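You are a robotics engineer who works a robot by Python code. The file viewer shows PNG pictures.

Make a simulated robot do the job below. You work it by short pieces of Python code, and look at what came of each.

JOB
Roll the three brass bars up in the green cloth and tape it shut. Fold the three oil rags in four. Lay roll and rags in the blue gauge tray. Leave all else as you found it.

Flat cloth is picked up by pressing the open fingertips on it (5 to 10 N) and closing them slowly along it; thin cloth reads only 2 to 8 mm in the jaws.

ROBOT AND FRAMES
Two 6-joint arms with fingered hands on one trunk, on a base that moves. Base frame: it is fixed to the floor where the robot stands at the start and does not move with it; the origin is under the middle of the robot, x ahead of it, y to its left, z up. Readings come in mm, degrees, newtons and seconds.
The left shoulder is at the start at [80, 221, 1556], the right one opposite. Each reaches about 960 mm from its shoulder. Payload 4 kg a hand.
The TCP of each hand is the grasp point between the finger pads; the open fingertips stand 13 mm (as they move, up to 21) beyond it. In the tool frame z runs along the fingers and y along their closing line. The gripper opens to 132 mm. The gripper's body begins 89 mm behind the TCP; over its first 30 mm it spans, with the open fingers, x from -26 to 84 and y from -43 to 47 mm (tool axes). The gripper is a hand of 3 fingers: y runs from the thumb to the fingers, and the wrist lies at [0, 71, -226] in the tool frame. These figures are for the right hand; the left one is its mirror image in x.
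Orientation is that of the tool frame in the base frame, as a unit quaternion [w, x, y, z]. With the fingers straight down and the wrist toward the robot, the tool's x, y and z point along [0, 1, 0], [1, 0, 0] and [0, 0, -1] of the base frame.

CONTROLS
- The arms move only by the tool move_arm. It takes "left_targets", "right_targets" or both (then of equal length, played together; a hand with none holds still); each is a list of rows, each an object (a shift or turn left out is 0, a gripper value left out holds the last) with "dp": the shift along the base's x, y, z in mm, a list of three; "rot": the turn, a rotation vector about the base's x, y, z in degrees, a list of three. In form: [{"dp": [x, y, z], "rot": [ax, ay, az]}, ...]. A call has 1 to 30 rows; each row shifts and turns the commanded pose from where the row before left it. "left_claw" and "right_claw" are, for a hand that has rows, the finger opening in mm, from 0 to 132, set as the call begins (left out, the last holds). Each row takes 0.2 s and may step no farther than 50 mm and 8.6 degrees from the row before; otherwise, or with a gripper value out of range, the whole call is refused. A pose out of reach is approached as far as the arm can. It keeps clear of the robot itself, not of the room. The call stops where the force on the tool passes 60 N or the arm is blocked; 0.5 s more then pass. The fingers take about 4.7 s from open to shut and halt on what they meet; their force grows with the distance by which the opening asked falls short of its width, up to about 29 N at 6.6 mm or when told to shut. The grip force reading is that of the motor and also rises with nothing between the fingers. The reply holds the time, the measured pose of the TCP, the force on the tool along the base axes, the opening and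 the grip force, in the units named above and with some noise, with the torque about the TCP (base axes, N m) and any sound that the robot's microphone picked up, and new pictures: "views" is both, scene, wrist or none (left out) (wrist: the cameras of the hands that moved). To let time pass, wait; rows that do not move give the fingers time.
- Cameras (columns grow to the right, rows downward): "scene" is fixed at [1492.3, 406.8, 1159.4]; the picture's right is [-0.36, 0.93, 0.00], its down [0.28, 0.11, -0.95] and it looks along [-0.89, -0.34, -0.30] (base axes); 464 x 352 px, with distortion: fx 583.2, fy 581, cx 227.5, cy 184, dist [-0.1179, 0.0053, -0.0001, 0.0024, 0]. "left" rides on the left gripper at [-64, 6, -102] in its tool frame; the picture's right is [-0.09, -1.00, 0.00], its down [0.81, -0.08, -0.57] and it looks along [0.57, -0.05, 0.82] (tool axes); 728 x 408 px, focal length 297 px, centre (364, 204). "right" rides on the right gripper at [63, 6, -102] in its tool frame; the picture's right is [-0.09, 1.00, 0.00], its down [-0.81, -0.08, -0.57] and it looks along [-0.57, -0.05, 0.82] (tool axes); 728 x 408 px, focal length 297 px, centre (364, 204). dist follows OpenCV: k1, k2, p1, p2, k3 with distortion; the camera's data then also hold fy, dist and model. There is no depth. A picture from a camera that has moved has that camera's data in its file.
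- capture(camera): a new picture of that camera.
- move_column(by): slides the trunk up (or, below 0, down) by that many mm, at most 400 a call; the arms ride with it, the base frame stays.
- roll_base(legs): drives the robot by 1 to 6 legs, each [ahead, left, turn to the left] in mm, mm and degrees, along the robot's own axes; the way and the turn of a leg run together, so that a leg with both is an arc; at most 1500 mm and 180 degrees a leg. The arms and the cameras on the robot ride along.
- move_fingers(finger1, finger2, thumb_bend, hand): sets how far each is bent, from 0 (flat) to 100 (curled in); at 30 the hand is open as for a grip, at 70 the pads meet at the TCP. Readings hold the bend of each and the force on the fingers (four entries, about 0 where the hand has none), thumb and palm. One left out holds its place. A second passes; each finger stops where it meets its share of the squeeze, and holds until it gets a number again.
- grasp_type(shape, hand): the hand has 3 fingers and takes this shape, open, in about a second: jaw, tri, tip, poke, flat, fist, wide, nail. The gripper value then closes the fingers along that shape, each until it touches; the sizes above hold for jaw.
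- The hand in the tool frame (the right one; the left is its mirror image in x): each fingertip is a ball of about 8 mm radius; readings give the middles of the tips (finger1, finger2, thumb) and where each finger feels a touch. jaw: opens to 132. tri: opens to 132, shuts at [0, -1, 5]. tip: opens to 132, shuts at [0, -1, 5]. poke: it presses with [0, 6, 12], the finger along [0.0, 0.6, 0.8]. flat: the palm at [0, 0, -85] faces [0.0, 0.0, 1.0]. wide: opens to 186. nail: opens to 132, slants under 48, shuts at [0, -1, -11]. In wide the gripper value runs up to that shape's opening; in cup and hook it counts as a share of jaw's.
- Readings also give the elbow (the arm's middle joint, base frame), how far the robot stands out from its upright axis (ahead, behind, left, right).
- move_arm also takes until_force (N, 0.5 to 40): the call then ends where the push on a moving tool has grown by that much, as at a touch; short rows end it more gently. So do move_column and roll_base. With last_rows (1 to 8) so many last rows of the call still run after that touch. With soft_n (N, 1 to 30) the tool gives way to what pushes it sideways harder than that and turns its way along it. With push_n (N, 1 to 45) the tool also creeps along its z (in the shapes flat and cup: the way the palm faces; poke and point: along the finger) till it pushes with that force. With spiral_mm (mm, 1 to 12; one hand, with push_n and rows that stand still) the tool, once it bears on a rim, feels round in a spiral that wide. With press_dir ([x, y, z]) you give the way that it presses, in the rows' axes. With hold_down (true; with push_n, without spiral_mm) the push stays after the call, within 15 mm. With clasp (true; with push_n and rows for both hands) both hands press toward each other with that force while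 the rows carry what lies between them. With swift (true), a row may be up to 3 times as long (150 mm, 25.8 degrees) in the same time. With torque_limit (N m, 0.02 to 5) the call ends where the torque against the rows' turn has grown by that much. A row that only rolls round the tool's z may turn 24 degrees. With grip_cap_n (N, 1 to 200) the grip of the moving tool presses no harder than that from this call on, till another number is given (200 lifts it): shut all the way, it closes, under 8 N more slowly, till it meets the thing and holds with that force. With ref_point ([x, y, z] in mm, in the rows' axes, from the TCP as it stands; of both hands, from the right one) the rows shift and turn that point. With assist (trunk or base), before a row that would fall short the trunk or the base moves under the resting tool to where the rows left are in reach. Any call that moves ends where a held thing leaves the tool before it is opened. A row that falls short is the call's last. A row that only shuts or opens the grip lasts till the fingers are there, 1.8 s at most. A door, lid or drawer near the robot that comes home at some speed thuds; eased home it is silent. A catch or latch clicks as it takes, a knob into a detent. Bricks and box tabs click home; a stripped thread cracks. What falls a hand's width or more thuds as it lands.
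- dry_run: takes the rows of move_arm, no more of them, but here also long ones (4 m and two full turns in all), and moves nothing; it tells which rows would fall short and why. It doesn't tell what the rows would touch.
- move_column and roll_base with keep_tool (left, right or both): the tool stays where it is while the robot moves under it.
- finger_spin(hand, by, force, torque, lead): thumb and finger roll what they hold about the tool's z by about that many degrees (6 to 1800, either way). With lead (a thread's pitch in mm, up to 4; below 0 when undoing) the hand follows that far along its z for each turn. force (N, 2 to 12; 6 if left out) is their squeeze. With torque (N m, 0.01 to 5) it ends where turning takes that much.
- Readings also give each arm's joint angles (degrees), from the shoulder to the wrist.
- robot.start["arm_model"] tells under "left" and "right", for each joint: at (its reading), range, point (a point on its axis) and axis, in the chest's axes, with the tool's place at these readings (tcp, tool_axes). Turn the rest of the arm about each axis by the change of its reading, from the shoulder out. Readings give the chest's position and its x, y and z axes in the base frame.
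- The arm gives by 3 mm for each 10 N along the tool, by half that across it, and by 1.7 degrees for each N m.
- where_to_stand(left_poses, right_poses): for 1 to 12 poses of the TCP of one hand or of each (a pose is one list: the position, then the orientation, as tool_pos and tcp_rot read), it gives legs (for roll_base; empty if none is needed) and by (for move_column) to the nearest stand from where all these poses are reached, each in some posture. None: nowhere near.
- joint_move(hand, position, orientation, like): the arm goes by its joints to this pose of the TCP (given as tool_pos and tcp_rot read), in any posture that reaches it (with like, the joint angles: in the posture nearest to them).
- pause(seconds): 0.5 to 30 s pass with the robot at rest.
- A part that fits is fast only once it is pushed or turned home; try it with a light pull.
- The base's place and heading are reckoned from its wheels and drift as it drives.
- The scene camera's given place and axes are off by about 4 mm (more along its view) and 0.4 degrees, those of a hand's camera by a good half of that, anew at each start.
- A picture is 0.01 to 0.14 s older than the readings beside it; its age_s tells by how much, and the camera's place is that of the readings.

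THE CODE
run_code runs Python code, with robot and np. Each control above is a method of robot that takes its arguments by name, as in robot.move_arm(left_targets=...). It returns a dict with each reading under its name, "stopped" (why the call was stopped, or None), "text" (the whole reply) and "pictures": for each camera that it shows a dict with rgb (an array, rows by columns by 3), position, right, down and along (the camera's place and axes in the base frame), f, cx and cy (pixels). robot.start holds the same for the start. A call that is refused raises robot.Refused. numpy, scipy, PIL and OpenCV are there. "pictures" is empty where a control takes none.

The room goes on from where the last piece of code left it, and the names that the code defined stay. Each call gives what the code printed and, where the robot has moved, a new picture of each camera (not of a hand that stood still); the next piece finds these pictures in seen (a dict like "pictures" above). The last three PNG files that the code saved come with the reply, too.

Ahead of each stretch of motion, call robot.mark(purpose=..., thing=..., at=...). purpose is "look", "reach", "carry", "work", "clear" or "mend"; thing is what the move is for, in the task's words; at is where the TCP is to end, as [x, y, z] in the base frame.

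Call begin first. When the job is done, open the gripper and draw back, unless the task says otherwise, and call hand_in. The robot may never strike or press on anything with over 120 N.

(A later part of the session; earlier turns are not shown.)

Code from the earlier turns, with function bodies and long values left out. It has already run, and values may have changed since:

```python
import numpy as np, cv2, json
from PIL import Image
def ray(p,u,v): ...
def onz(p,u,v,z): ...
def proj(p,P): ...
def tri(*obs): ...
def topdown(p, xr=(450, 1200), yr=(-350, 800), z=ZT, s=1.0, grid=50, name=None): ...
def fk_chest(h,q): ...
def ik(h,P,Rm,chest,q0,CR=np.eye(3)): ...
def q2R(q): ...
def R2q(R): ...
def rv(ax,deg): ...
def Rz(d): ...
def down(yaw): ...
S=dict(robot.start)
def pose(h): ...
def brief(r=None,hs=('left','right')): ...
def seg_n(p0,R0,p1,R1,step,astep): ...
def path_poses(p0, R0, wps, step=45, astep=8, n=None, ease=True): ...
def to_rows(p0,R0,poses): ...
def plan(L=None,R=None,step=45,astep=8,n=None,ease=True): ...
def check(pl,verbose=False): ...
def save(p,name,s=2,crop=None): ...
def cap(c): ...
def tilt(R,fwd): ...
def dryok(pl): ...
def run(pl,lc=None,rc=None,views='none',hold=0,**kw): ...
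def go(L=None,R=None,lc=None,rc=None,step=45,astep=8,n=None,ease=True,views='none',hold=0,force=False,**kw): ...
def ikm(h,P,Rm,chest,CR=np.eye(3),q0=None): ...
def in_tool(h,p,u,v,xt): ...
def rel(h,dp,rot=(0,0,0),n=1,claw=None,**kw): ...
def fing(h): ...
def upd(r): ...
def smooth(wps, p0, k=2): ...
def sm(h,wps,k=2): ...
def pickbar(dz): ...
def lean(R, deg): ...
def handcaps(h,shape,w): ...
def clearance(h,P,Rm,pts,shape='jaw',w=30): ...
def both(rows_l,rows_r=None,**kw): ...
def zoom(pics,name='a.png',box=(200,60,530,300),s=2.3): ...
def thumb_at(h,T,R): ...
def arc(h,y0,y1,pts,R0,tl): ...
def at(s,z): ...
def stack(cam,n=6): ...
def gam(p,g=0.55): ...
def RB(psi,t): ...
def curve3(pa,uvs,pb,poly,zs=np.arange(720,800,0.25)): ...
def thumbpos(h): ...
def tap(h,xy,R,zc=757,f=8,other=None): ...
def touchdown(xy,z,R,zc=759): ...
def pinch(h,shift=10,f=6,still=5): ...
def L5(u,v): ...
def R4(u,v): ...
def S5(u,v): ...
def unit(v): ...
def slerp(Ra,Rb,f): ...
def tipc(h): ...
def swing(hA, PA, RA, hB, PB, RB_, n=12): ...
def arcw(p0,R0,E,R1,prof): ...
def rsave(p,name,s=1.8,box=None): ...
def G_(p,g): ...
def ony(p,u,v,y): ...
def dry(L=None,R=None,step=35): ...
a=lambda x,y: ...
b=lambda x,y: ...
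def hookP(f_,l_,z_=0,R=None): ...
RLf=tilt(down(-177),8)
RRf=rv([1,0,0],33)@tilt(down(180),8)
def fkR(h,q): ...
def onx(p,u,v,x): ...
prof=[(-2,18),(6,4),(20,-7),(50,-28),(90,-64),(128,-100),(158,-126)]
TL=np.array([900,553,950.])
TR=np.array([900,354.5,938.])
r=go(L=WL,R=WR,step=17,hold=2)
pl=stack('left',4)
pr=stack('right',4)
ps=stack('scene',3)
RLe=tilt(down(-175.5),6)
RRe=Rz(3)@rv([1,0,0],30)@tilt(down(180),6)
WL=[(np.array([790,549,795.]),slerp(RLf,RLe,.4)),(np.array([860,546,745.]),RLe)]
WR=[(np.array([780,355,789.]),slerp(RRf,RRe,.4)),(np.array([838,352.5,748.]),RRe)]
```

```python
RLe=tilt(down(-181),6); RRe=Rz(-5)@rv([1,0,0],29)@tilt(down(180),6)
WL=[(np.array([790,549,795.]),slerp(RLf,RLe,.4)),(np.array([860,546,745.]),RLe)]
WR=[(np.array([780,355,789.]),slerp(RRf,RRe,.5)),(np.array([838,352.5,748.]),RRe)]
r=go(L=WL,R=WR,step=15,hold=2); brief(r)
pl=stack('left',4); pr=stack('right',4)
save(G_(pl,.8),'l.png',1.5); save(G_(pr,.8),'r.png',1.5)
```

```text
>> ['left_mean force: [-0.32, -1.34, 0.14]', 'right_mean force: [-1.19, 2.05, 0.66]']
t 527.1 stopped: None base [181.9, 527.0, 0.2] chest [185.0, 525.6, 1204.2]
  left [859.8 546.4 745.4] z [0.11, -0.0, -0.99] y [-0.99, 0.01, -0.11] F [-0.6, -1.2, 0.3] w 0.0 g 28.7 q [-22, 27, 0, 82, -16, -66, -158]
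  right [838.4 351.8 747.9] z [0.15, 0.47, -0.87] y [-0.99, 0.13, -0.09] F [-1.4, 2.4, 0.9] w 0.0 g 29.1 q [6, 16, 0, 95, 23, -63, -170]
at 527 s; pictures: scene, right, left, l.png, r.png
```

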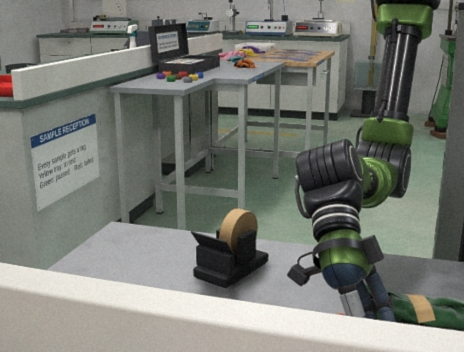

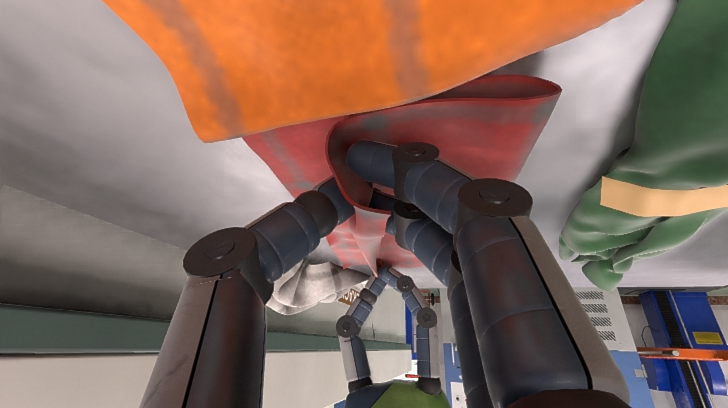

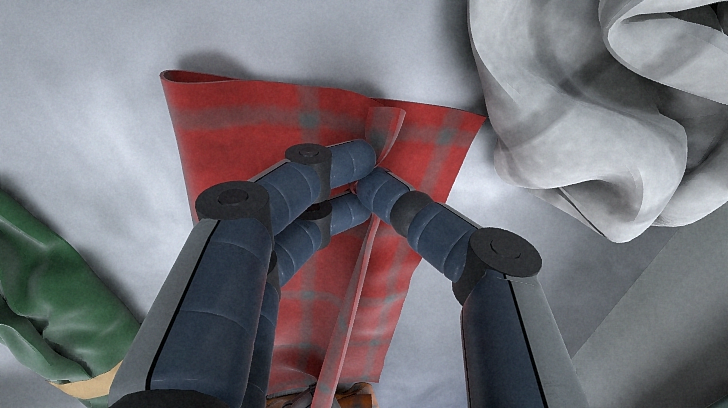

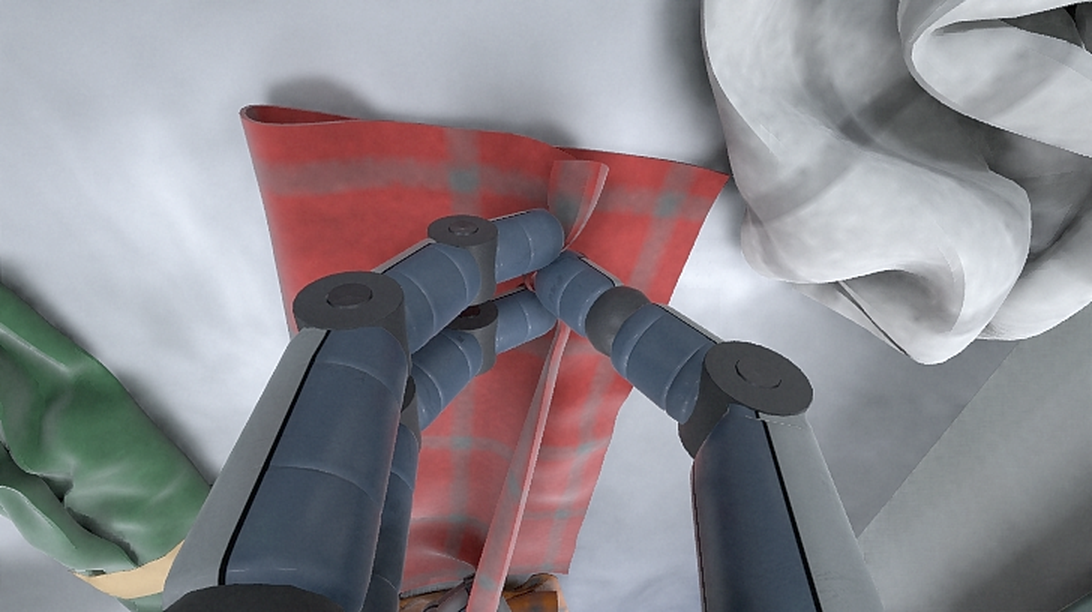

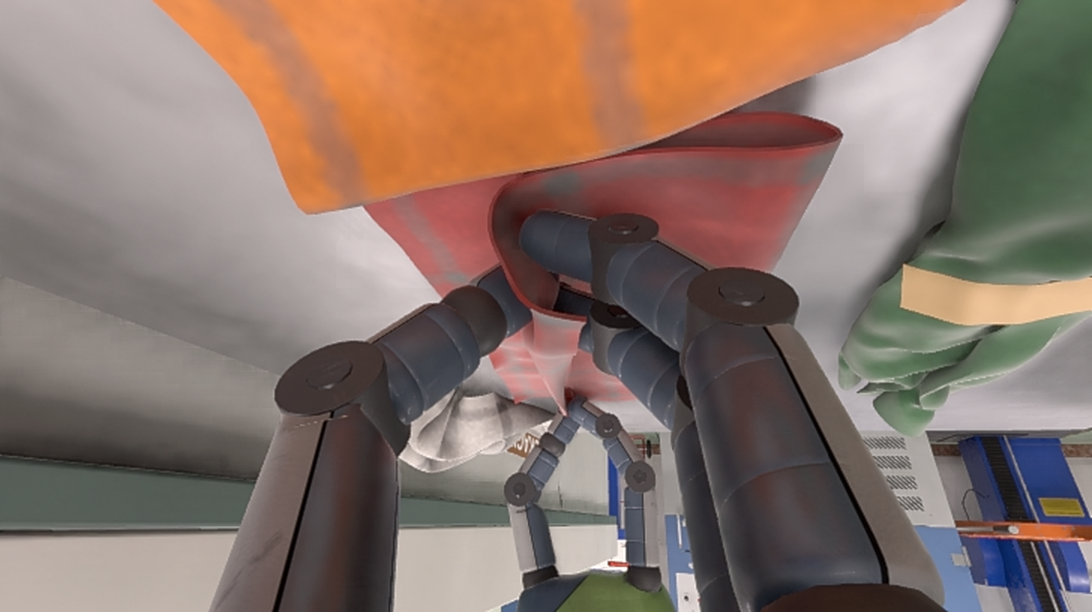

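```python
print('upper 2nd dot L',onz(pl,310,120,725).round(),'lower corner',onz(pl,485,118,722).round(),'fold',onz(pl,161,73,727).round())
print('upper dot R',onz(pr,373,121,726).round(),'fold R',onz(pr,561,90,727).round())
robot.mark(purpose='clear',thing='red oil rag',at=[885,546,830])
r=both([[0.4,0,0]]*5,left_claw=36,right_claw=36)
pL,_=pose('left'); pR,_=pose('right')
WL=[(pL+[14,0,8],RLe),(pL+[26,0,35],RLe),(pL+[22,-5,100],tilt(down(-178),6))]
WR=[(pR+[18,0,6],RRe),(pR+[34,-2,30],RRe),(pR+[25,-25,100],Rz(-5)@rv([1,0,0],15)@tilt(down(180),6))]
r=go(L=WL,R=WR,step=16,hold=2); brief(r)
pl=stack('left',4); pr=stack('right',4)
save(G_(pl,.8),'l.png',1.5); save(G_(pr,.8),'r.png',1.5)
a_=topdown(G_(pl,.8),(740,940),(300,620),z=725,s=3,grid=20); b_=topdown(G_(pr,.8),(740,940),(300,620),z=725,s=3,grid=20)
Image.fromarray(np.vstack([a_,b_])).save('t.png')
```

```text
upper 2nd dot L [838. 566. 725.] lower corner [915. 569. 722.] fold [787. 582. 727.]
upper dot R [833. 339. 726.] fold R [769. 333. 727.]
  >> ['left_mean force: [-0.12, 0.64, -0.17]', 'right_mean force: [-0.9, 0.12, -0.08]']
t 531.5 stopped: None base [181.9, 527.0, 0.2] chest [185.7, 525.7, 1204.2]
  left [884.4 541.2 844.9] z [0.11, 0.0, -0.99] y [-0.99, -0.03, -0.11] F [-0.1, 0.6, -0.3] w 36.7 g 0.3 q [-22, 36, 0, 84, -17, -77, -160]
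  right [864.7 326.9 848.1] z [0.13, 0.24, -0.96] y [-0.99, 0.12, -0.1] F [-0.6, 0.2, 0.0] w 37.1 g 0.0 q [3, 27, 0, 100, 9, -79, -169]
at 532 s; pictures: scene, right, left, l.png, r.png, t.png
```

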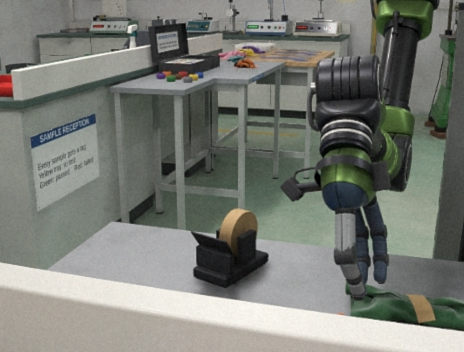

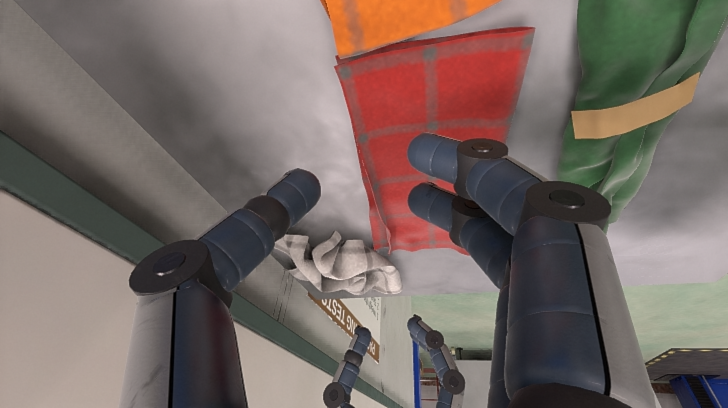

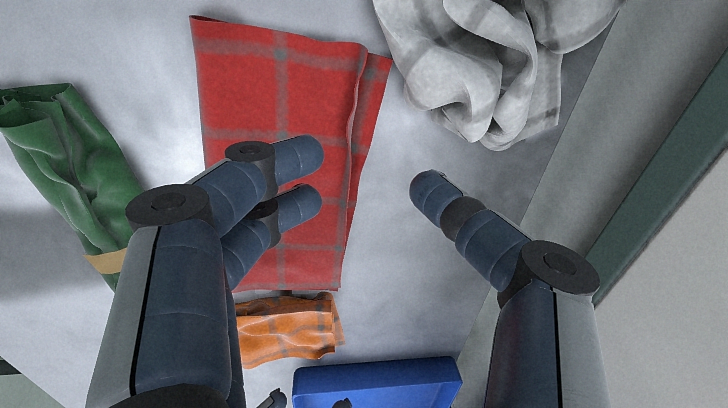

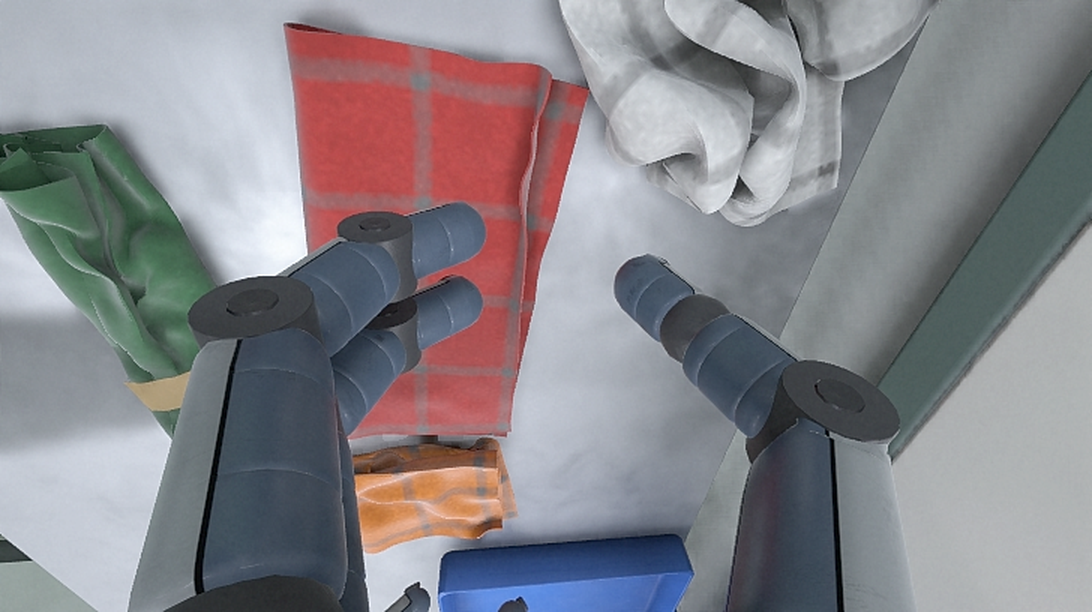

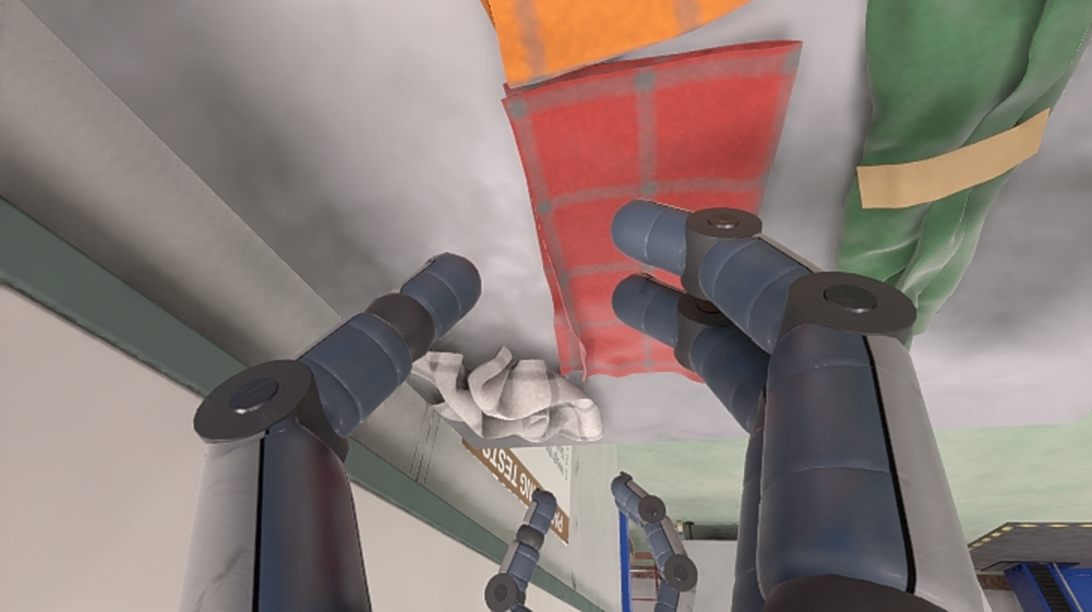

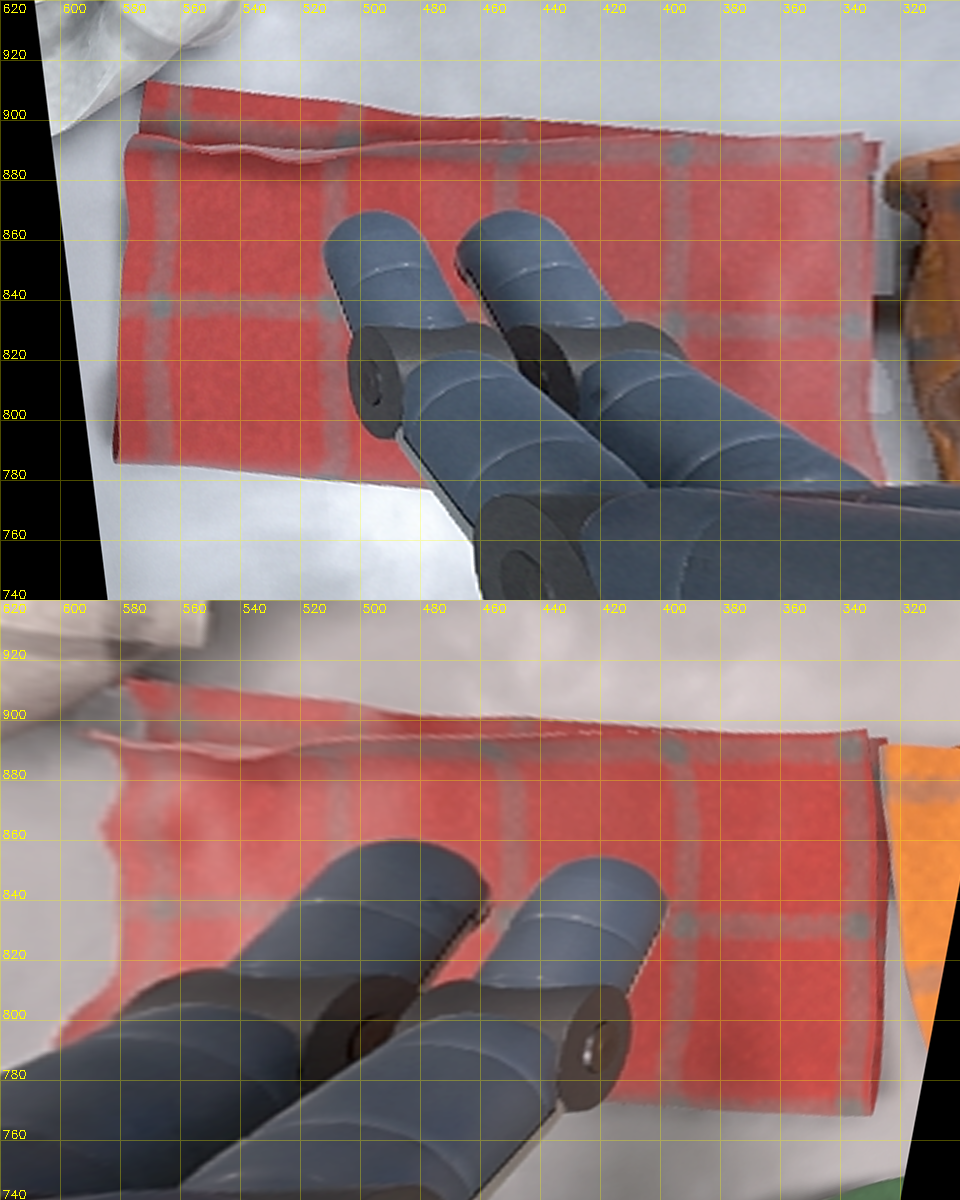

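```python
pl=stack('left',10); pr=stack('right',10)
zoom([G_(pl,.7)],'l.png',(310,25,410,185),7); rsave(G_(pr,.7),'r.png',10,(350,180,430,265))
ch=np.array(S['chest position'])
for h,yw in (('left',-94),('left',86),('right',86),('right',-94)):
    for t in (0,6):
        q,e=ikm(h,np.array([833,455,736.]),tilt(down(yw),t),ch,q0=np.array(S[h+'_joint angles'])); print(h,yw,t,q.round(),round(e,1))
```

```text
left -94 0 [ -33.   58.    0.   26.  -35. -103.  -64.] 0.0
left -94 6 [ -34.   50.    0.   41.  -39. -105.  -64.] 0.0
left 86 0 [-21.  41.   0.  58.  38. -86. 109.] 0.0
left 86 6 [-22.  36.   0.  66.  36. -84. 108.] 0.0
right 86 0 [ -21.   41.    0.   57.  -39. -112.  -76.] 3.4
right 86 6 [ -22.   36.    0.   66.  -41. -111.  -74.] 0.0
right -94 0 [  -8.   32.    0.   73. -141.   94.  -71.] 0.0
right -94 6 [  -8.   28.    0.   79. -142.   91.  -73.] 0.0
at 532 s; pictures: l.png, r.png
```

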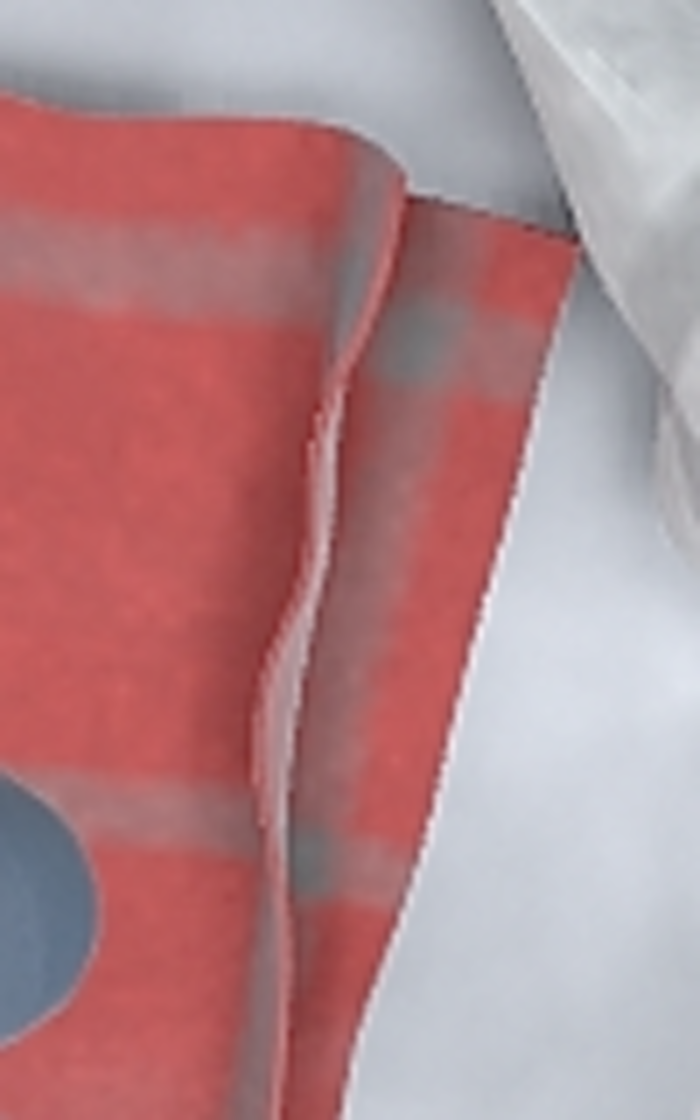

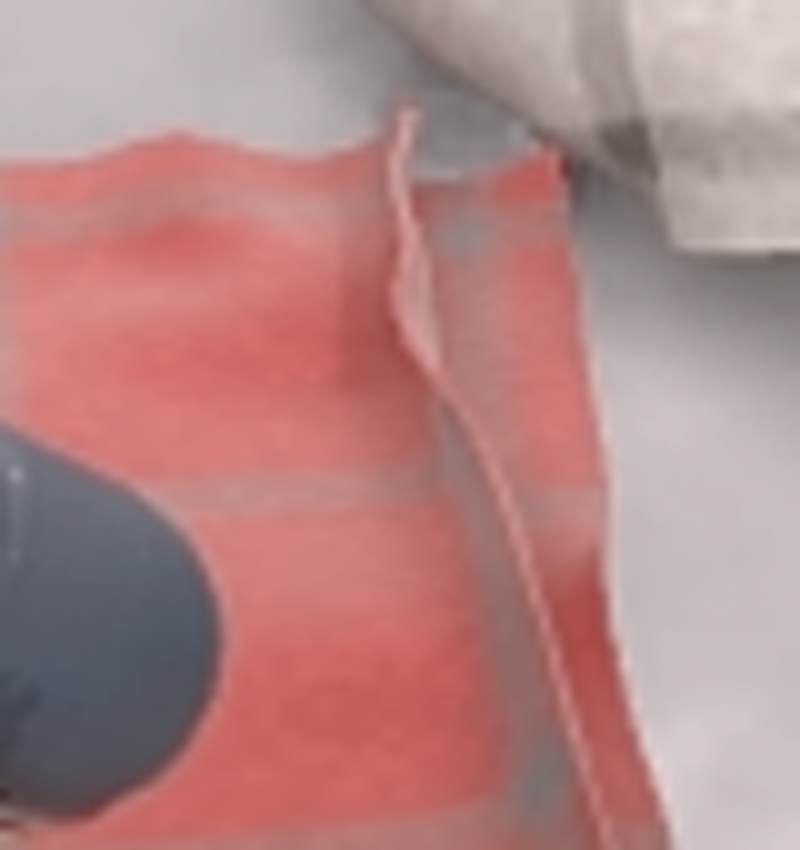

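```python
robot.mark(purpose='work',thing='red oil rag (smooth the bent corner)',at=[908,541,736])
Dp=down(-182)
r=go(L=[(np.array([886,541,775.]),Dp),(np.array([886,541,743.]),Dp),(np.array([896,540.5,740.5]),Dp),(np.array([908,540,739.5]),Dp)],lc=16,step=18)
r=rel('left',[0,0,-8],n=4,until_force=5); brief(r,['left'])
pl=stack('left',3); zoom([G_(pl,.8)],'l.png',(220,50,520,300),3.5)
```

```text
t 535.3 stopped: stopped in row 4 (left hand): the force on the tool changed by as much as was asked; the commanded pose now lies on the row's line, as far along as the tool got base [181.9, 527.0, 0.2] chest [185.9, 525.7, 1204.1]
  left [907.8 539.9 735.9] z [-0.0, 0.0, -1.0] y [-1.0, 0.03, 0.0] F [0.1, 0.3, 1.8] w 16.4 g 0.2 q [-20, 39, 0, 62, -13, -63, -160]
at 535 s; pictures: scene, left, l.png
```

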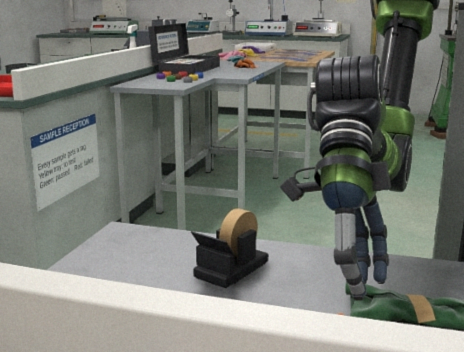

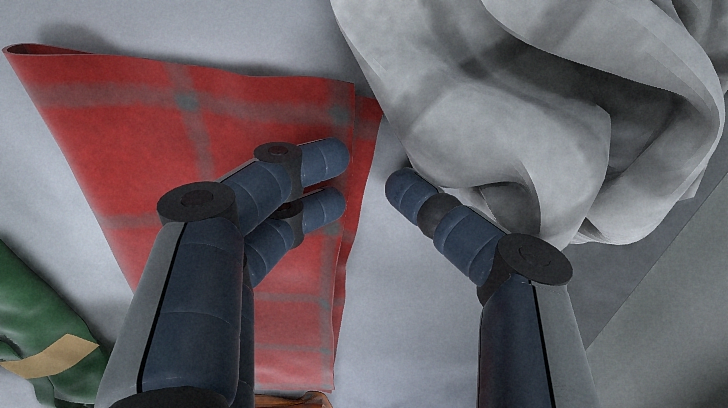

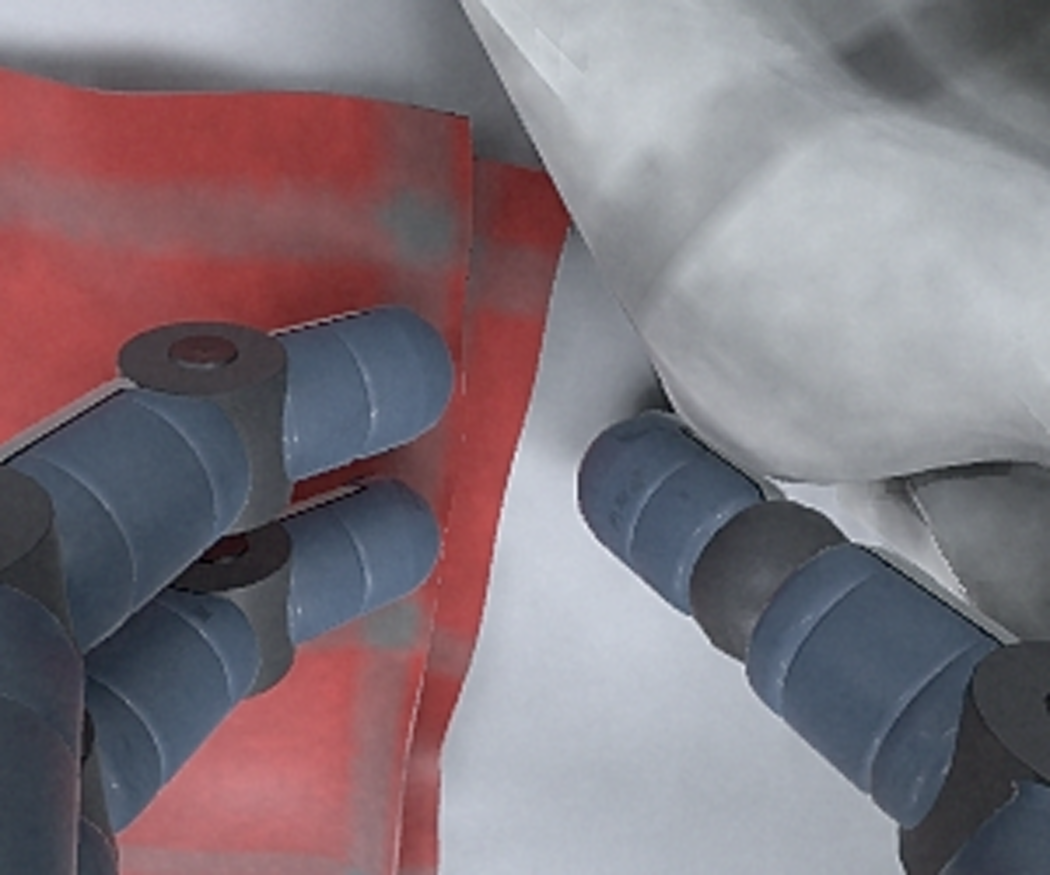

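```python
robot.mark(purpose='reach',thing='red oil rag (middle of the strip)',at=[835,454,738])
Dc=down(-93.8)
WL=[(np.array([905,538,765.]),Dp),(np.array([870,500,795.]),down(-140)),(np.array([835,454,785.]),Dc)]
RV=rv([1,0,0],20)@tilt(down(172),10)
WR=[(np.array([880,200,871.]),RV)]
r=go(L=WL,R=WR,lc=36,step=30,hold=1); brief(r)
pl=stack('left',4); pr=stack('right',4); save(G_(pl,.8),'l.png',1.5)
a_=topdown(G_(pl,.8),(740,940),(300,620),z=724,s=3,grid=20); b_=topdown(G_(pr,.8),(740,940),(300,620),z=724,s=3,grid=20)
Image.fromarray(np.vstack([a_,b_])).save('t.png')
```

```text
DRY: ['right hand would fall short: row 10, 13 (row 10: joint 6 at its end (1 is at the shoulder); short by 12.0 mm and 1.0 degrees; another posture of the arm reaches the last pose; with assist the robot looks for a place from which the rows are in reach)']
  IK short right 6 [872. 263. 859.] [  11.   29.    0.   96.   15.  -79. -172.] 2
  IK short right 7 [874. 254. 861.] [  12.   30.    0.   96.   16.  -79. -172.] 5
  IK short right 8 [875. 244. 863.] [  13.   30.    0.   96.   17.  -79. -172.] 7
  IK short right 9 [876. 234. 865.] [  14.   31.    0.   95.   17.  -79. -172.] 9
  IK short right 10 [877. 224. 867.] [  15.   31.    0.   95.   18.  -79. -172.] 11
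  IK short right 11 [878. 215. 868.] [  16.   32.    0.   94.   19.  -79. -172.] 13
  IK short right 12 [879. 205. 870.] [  17.   32.    0.   93.   19.  -79. -172.] 15
  IK short right 13 [880. 200. 871.] [  17.   32.    0.   93.   20.  -79. -172.] 16
Traceback (most recent call last):
  File "code195", line 6, in <module>
    r=go(L=WL,R=WR,lc=36,step=30,hold=1); brief(r)
  File "code9", line 28, in go
    if not dryok(pl) and not force: check(pl); raise RuntimeError('IK')
                                               ^^^^^^^^^^^^^^^^^^^^^^^^
RuntimeError: IK
at 535 s; pictures: scene
```

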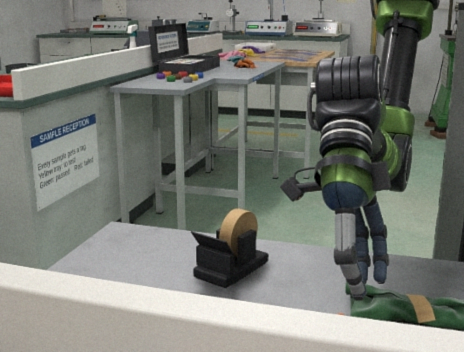

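```python
RV=rv([1,0,0],20)@tilt(down(163),10)
WR=[(np.array([850,215,871.]),RV)]
r=go(L=WL,R=WR,lc=36,step=30,hold=1); brief(r)
pl=stack('left',4); pr=stack('right',4); save(G_(pl,.8),'l.png',1.5)
a_=topdown(G_(pl,.8),(740,940),(300,620),z=724,s=3,grid=20); b_=topdown(G_(pr,.8),(740,940),(300,620),z=724,s=3,grid=20)
Image.fromarray(np.vstack([a_,b_])).save('t.png')
```

```text
t 538.8 stopped: None base [181.9, 527.0, 0.2] chest [185.8, 524.7, 1204.2]
  left [835.2 453.8 784.2] z [0.0, 0.0, -1.0] y [-0.06, -1.0, -0.0] F [0.4, 0.7, 0.0] w 35.5 g 0.2 q [-33, 55, 0, 40, -38, -112, -70]
  right [849.4 214.4 871.4] z [0.17, 0.33, -0.93] y [-0.94, 0.33, -0.05] F [-1.0, 0.7, 0.2] w 37.1 g 0.1 q [17, 28, 0, 101, 15, -84, -165]
at 539 s; pictures: scene, right, left, l.png, t.png
```

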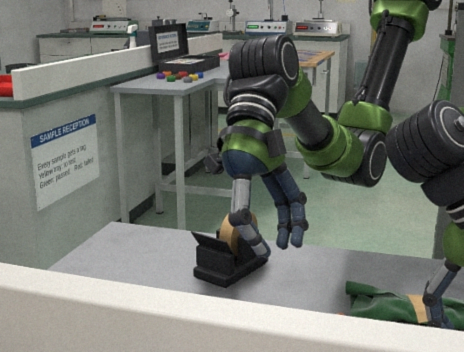

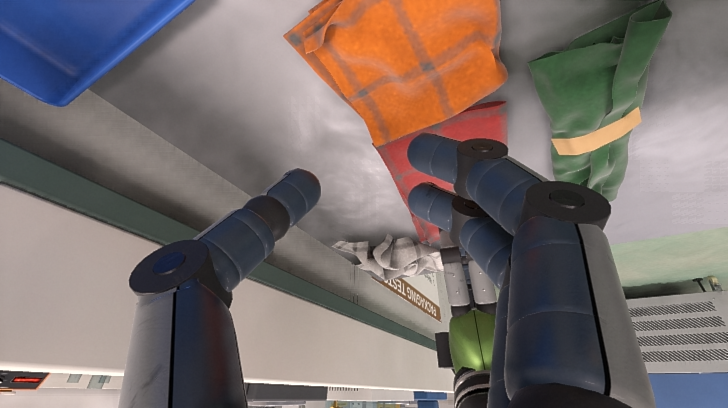

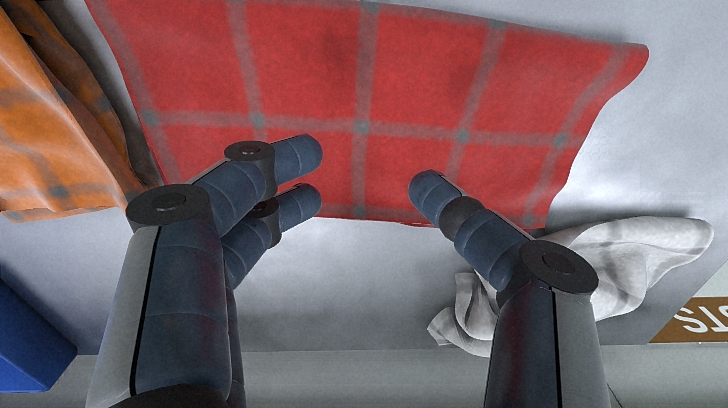

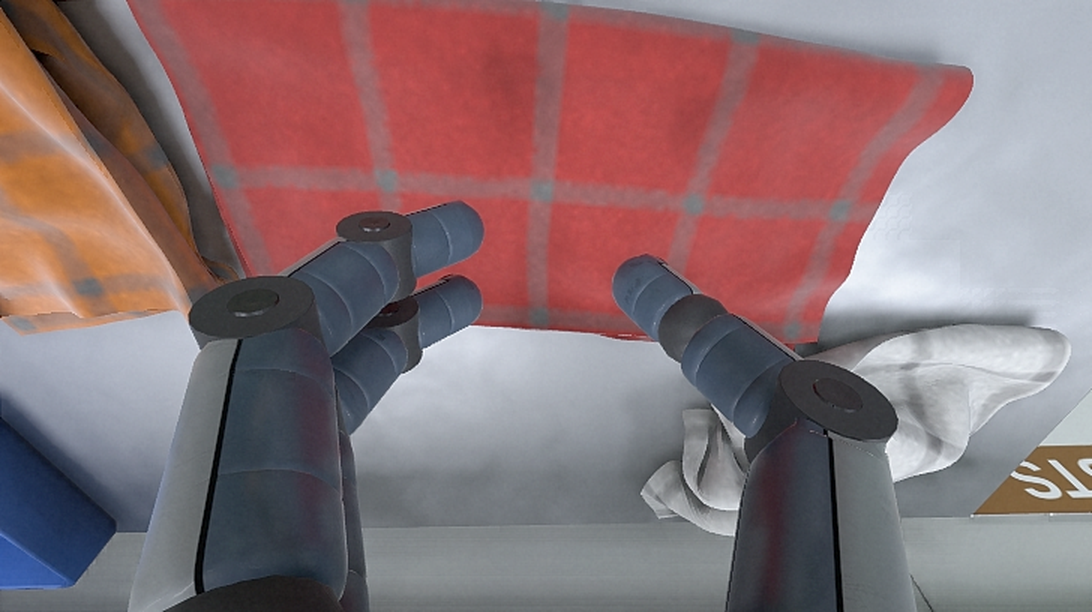

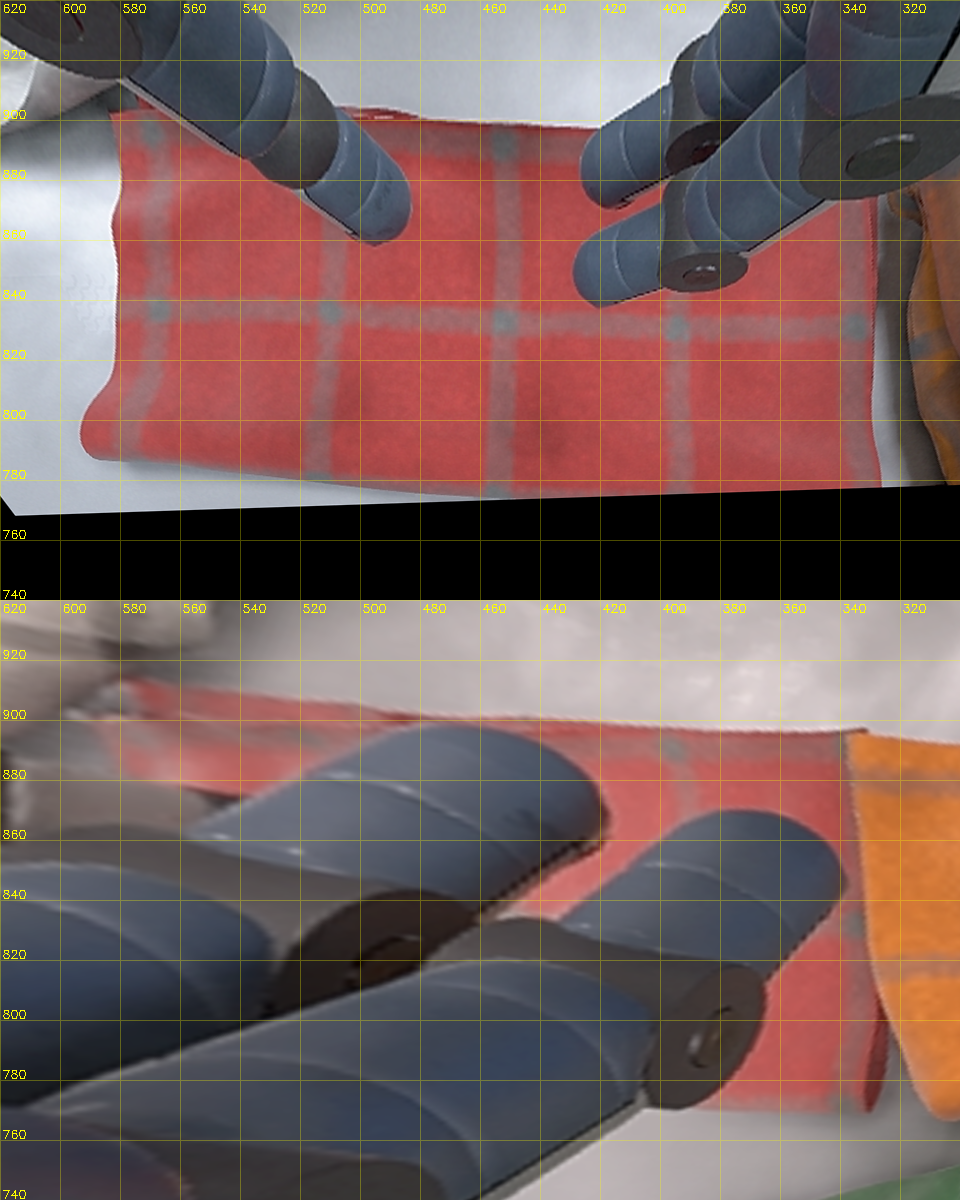

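```python
Dc=down(-93)
r=go(L=[(np.array([835,454,739.5]),Dc)],step=20)
robot.mark(purpose='work',thing='red oil rag (pinch the centre line)',at=[835,454,734])
pinch('left',shift=0,f=7,still=7)
pl=stack('left',4); save(G_(pl,.8),'l.png',1.5)
```

```text
pressed [835.9 453.6 735.3] [-0.7, 0.4, 10.4]
t 545.8 stopped: None base [181.9, 527.0, 0.2] chest [185.0, 524.7, 1204.2]
  left [836.1 453.3 736. ] z [-0.0, -0.01, -1.0] y [-0.05, -1.0, 0.01] F [0.0, 0.3, 6.8] w 0.0 g 29.2 q [-33, 58, 0, 26, -35, -103, -63]
   tips [[-12.1, 6.9, 5.4], [12.0, 5.4, 4.6], [0.1, -10.6, 4.0]] ff [0.1, 0.0, 0.0, 0.1, 0.0, 0.0] touch None T [-0.09, 0.01, -0.02]
at 546 s; pictures: scene, left, l.png
```

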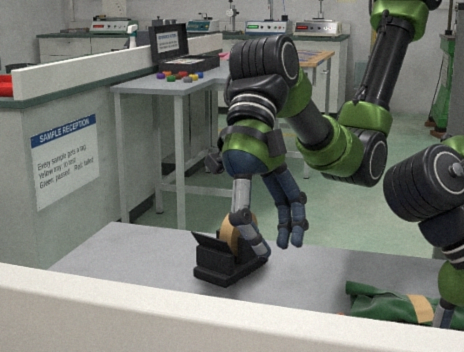

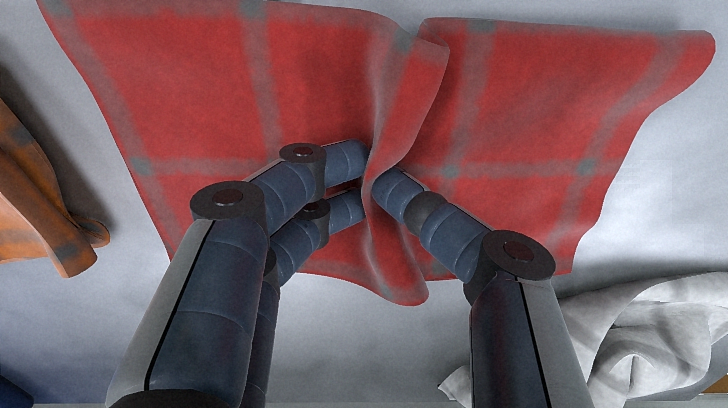

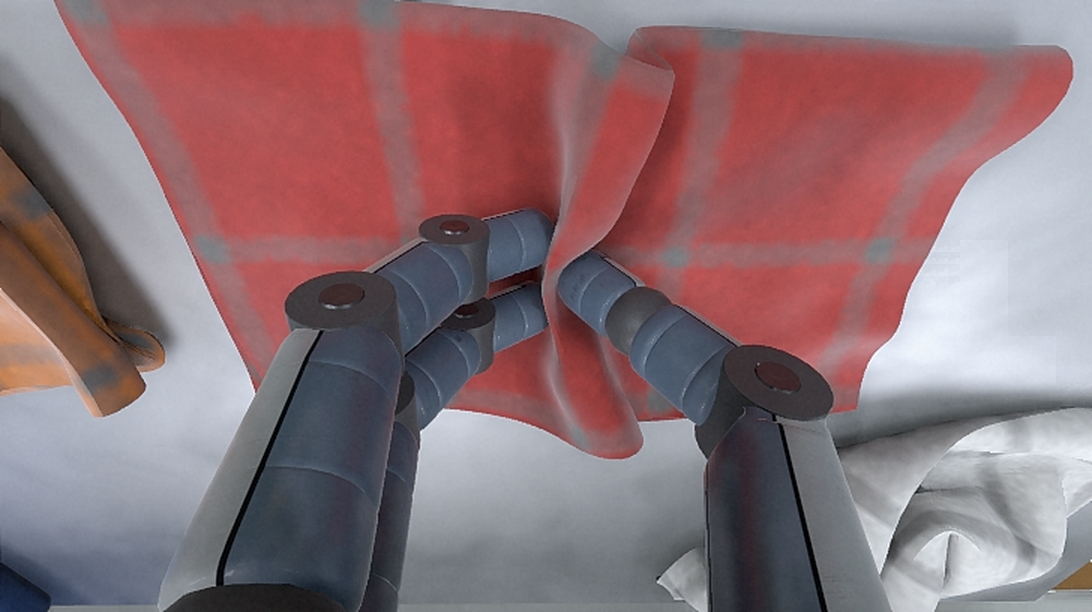

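```python
robot.mark(purpose='work',thing='red oil rag (second fold)',at=[950,402,872])
W=[(np.array([836,453,778.]),down(-95)),(np.array([838,450,820.]),tilt(down(-103),5)),(np.array([855,440,858.]),tilt(down(-122),8)),(np.array([905,418,875.]),tilt(down(-152),11)),(np.array([950,402,872.]),tilt(down(-178),13))]
r=go(L=W,step=22,hold=3); brief(r)
pl=stack('left',3); pr=stack('right',3); save(G_(pl,.8),'l.png',1.5); rsave(G_(pr,.7),'r.png',3.2,(220,130,480,408))
```

```text
>> ['left_mean force: [0.08, 0.68, -0.23]', 'right_mean force: [-0.64, 0.5, 0.29]']
t 549.5 stopped: None base [181.9, 527.0, 0.2] chest [185.8, 524.7, 1204.2]
  left [948.8 403.4 868.4] z [0.23, -0.0, -0.97] y [-0.97, -0.03, -0.23] F [0.1, 0.9, -0.1] w 0.0 g 28.6 q [-32, 53, 0, 54, -30, -62, -143]
  right [849.1 214.6 871.2] z [0.17, 0.33, -0.93] y [-0.94, 0.33, -0.05] F [-0.7, 0.6, 0.3] w 37.1 g 0.1 q [17, 28, 0, 101, 15, -84, -165]
at 550 s; pictures: scene, left, l.png, r.png
```

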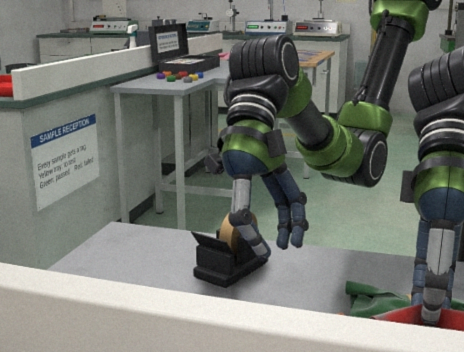

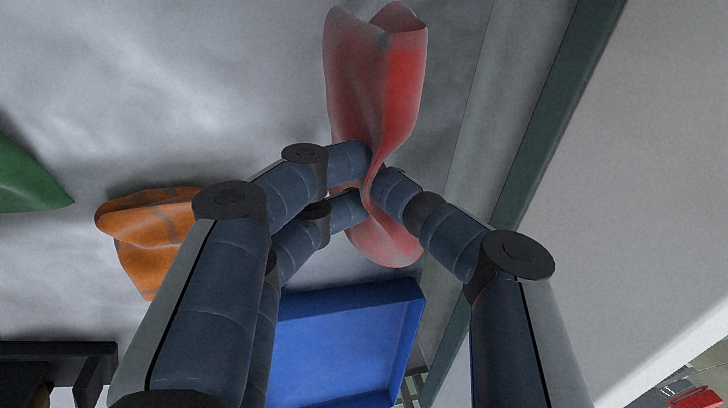

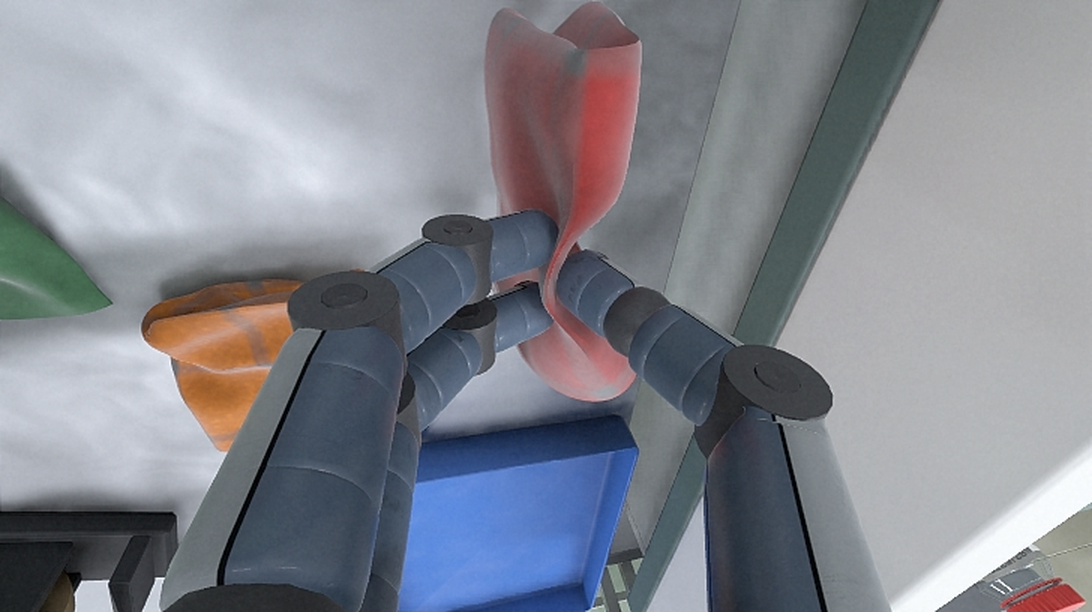

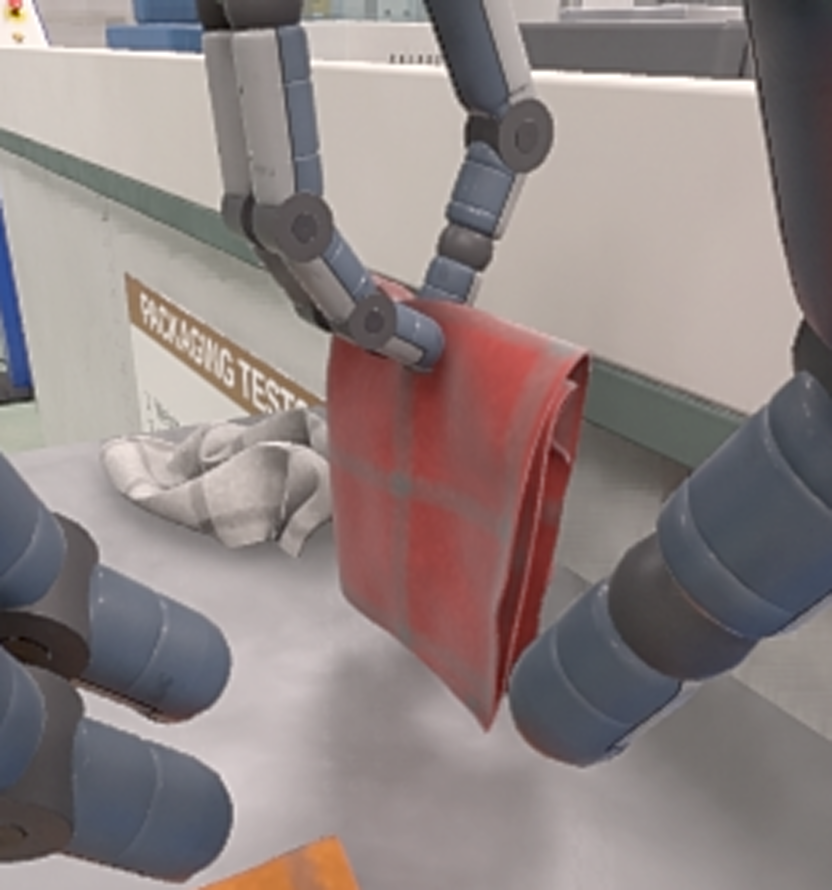

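```python
robot.mark(purpose='work',thing='red oil rag (second fold)',at=[816,400,745])
D=down(-178)
W=[(np.array([942,402,850.]),tilt(D,14)),(np.array([916,401,829.]),tilt(D,18)),(np.array([881,401,803.]),tilt(D,22)),(np.array([846,400,773.]),tilt(D,25)),(np.array([816,400,745.]),tilt(D,26))]
r=go(L=W,step=16,hold=1); brief(r,['left'])
pl=stack('left',3); pr=stack('right',3); save(G_(pl,.8),'l.png',1.5); rsave(G_(pr,.7),'r.png',3.2,(260,50,560,330))
```

```text
t 554.3 stopped: None base [181.9, 527.0, 0.2] chest [185.1, 524.8, 1204.2]
  left [816.1 399.3 745.1] z [0.43, 0.01, -0.9] y [-0.9, -0.04, -0.43] F [0.2, 1.2, -0.4] w 0.0 g 29.2 q [-42, 23, 0, 80, -48, -57, -126]
at 554 s; pictures: scene, left, l.png, r.png
```

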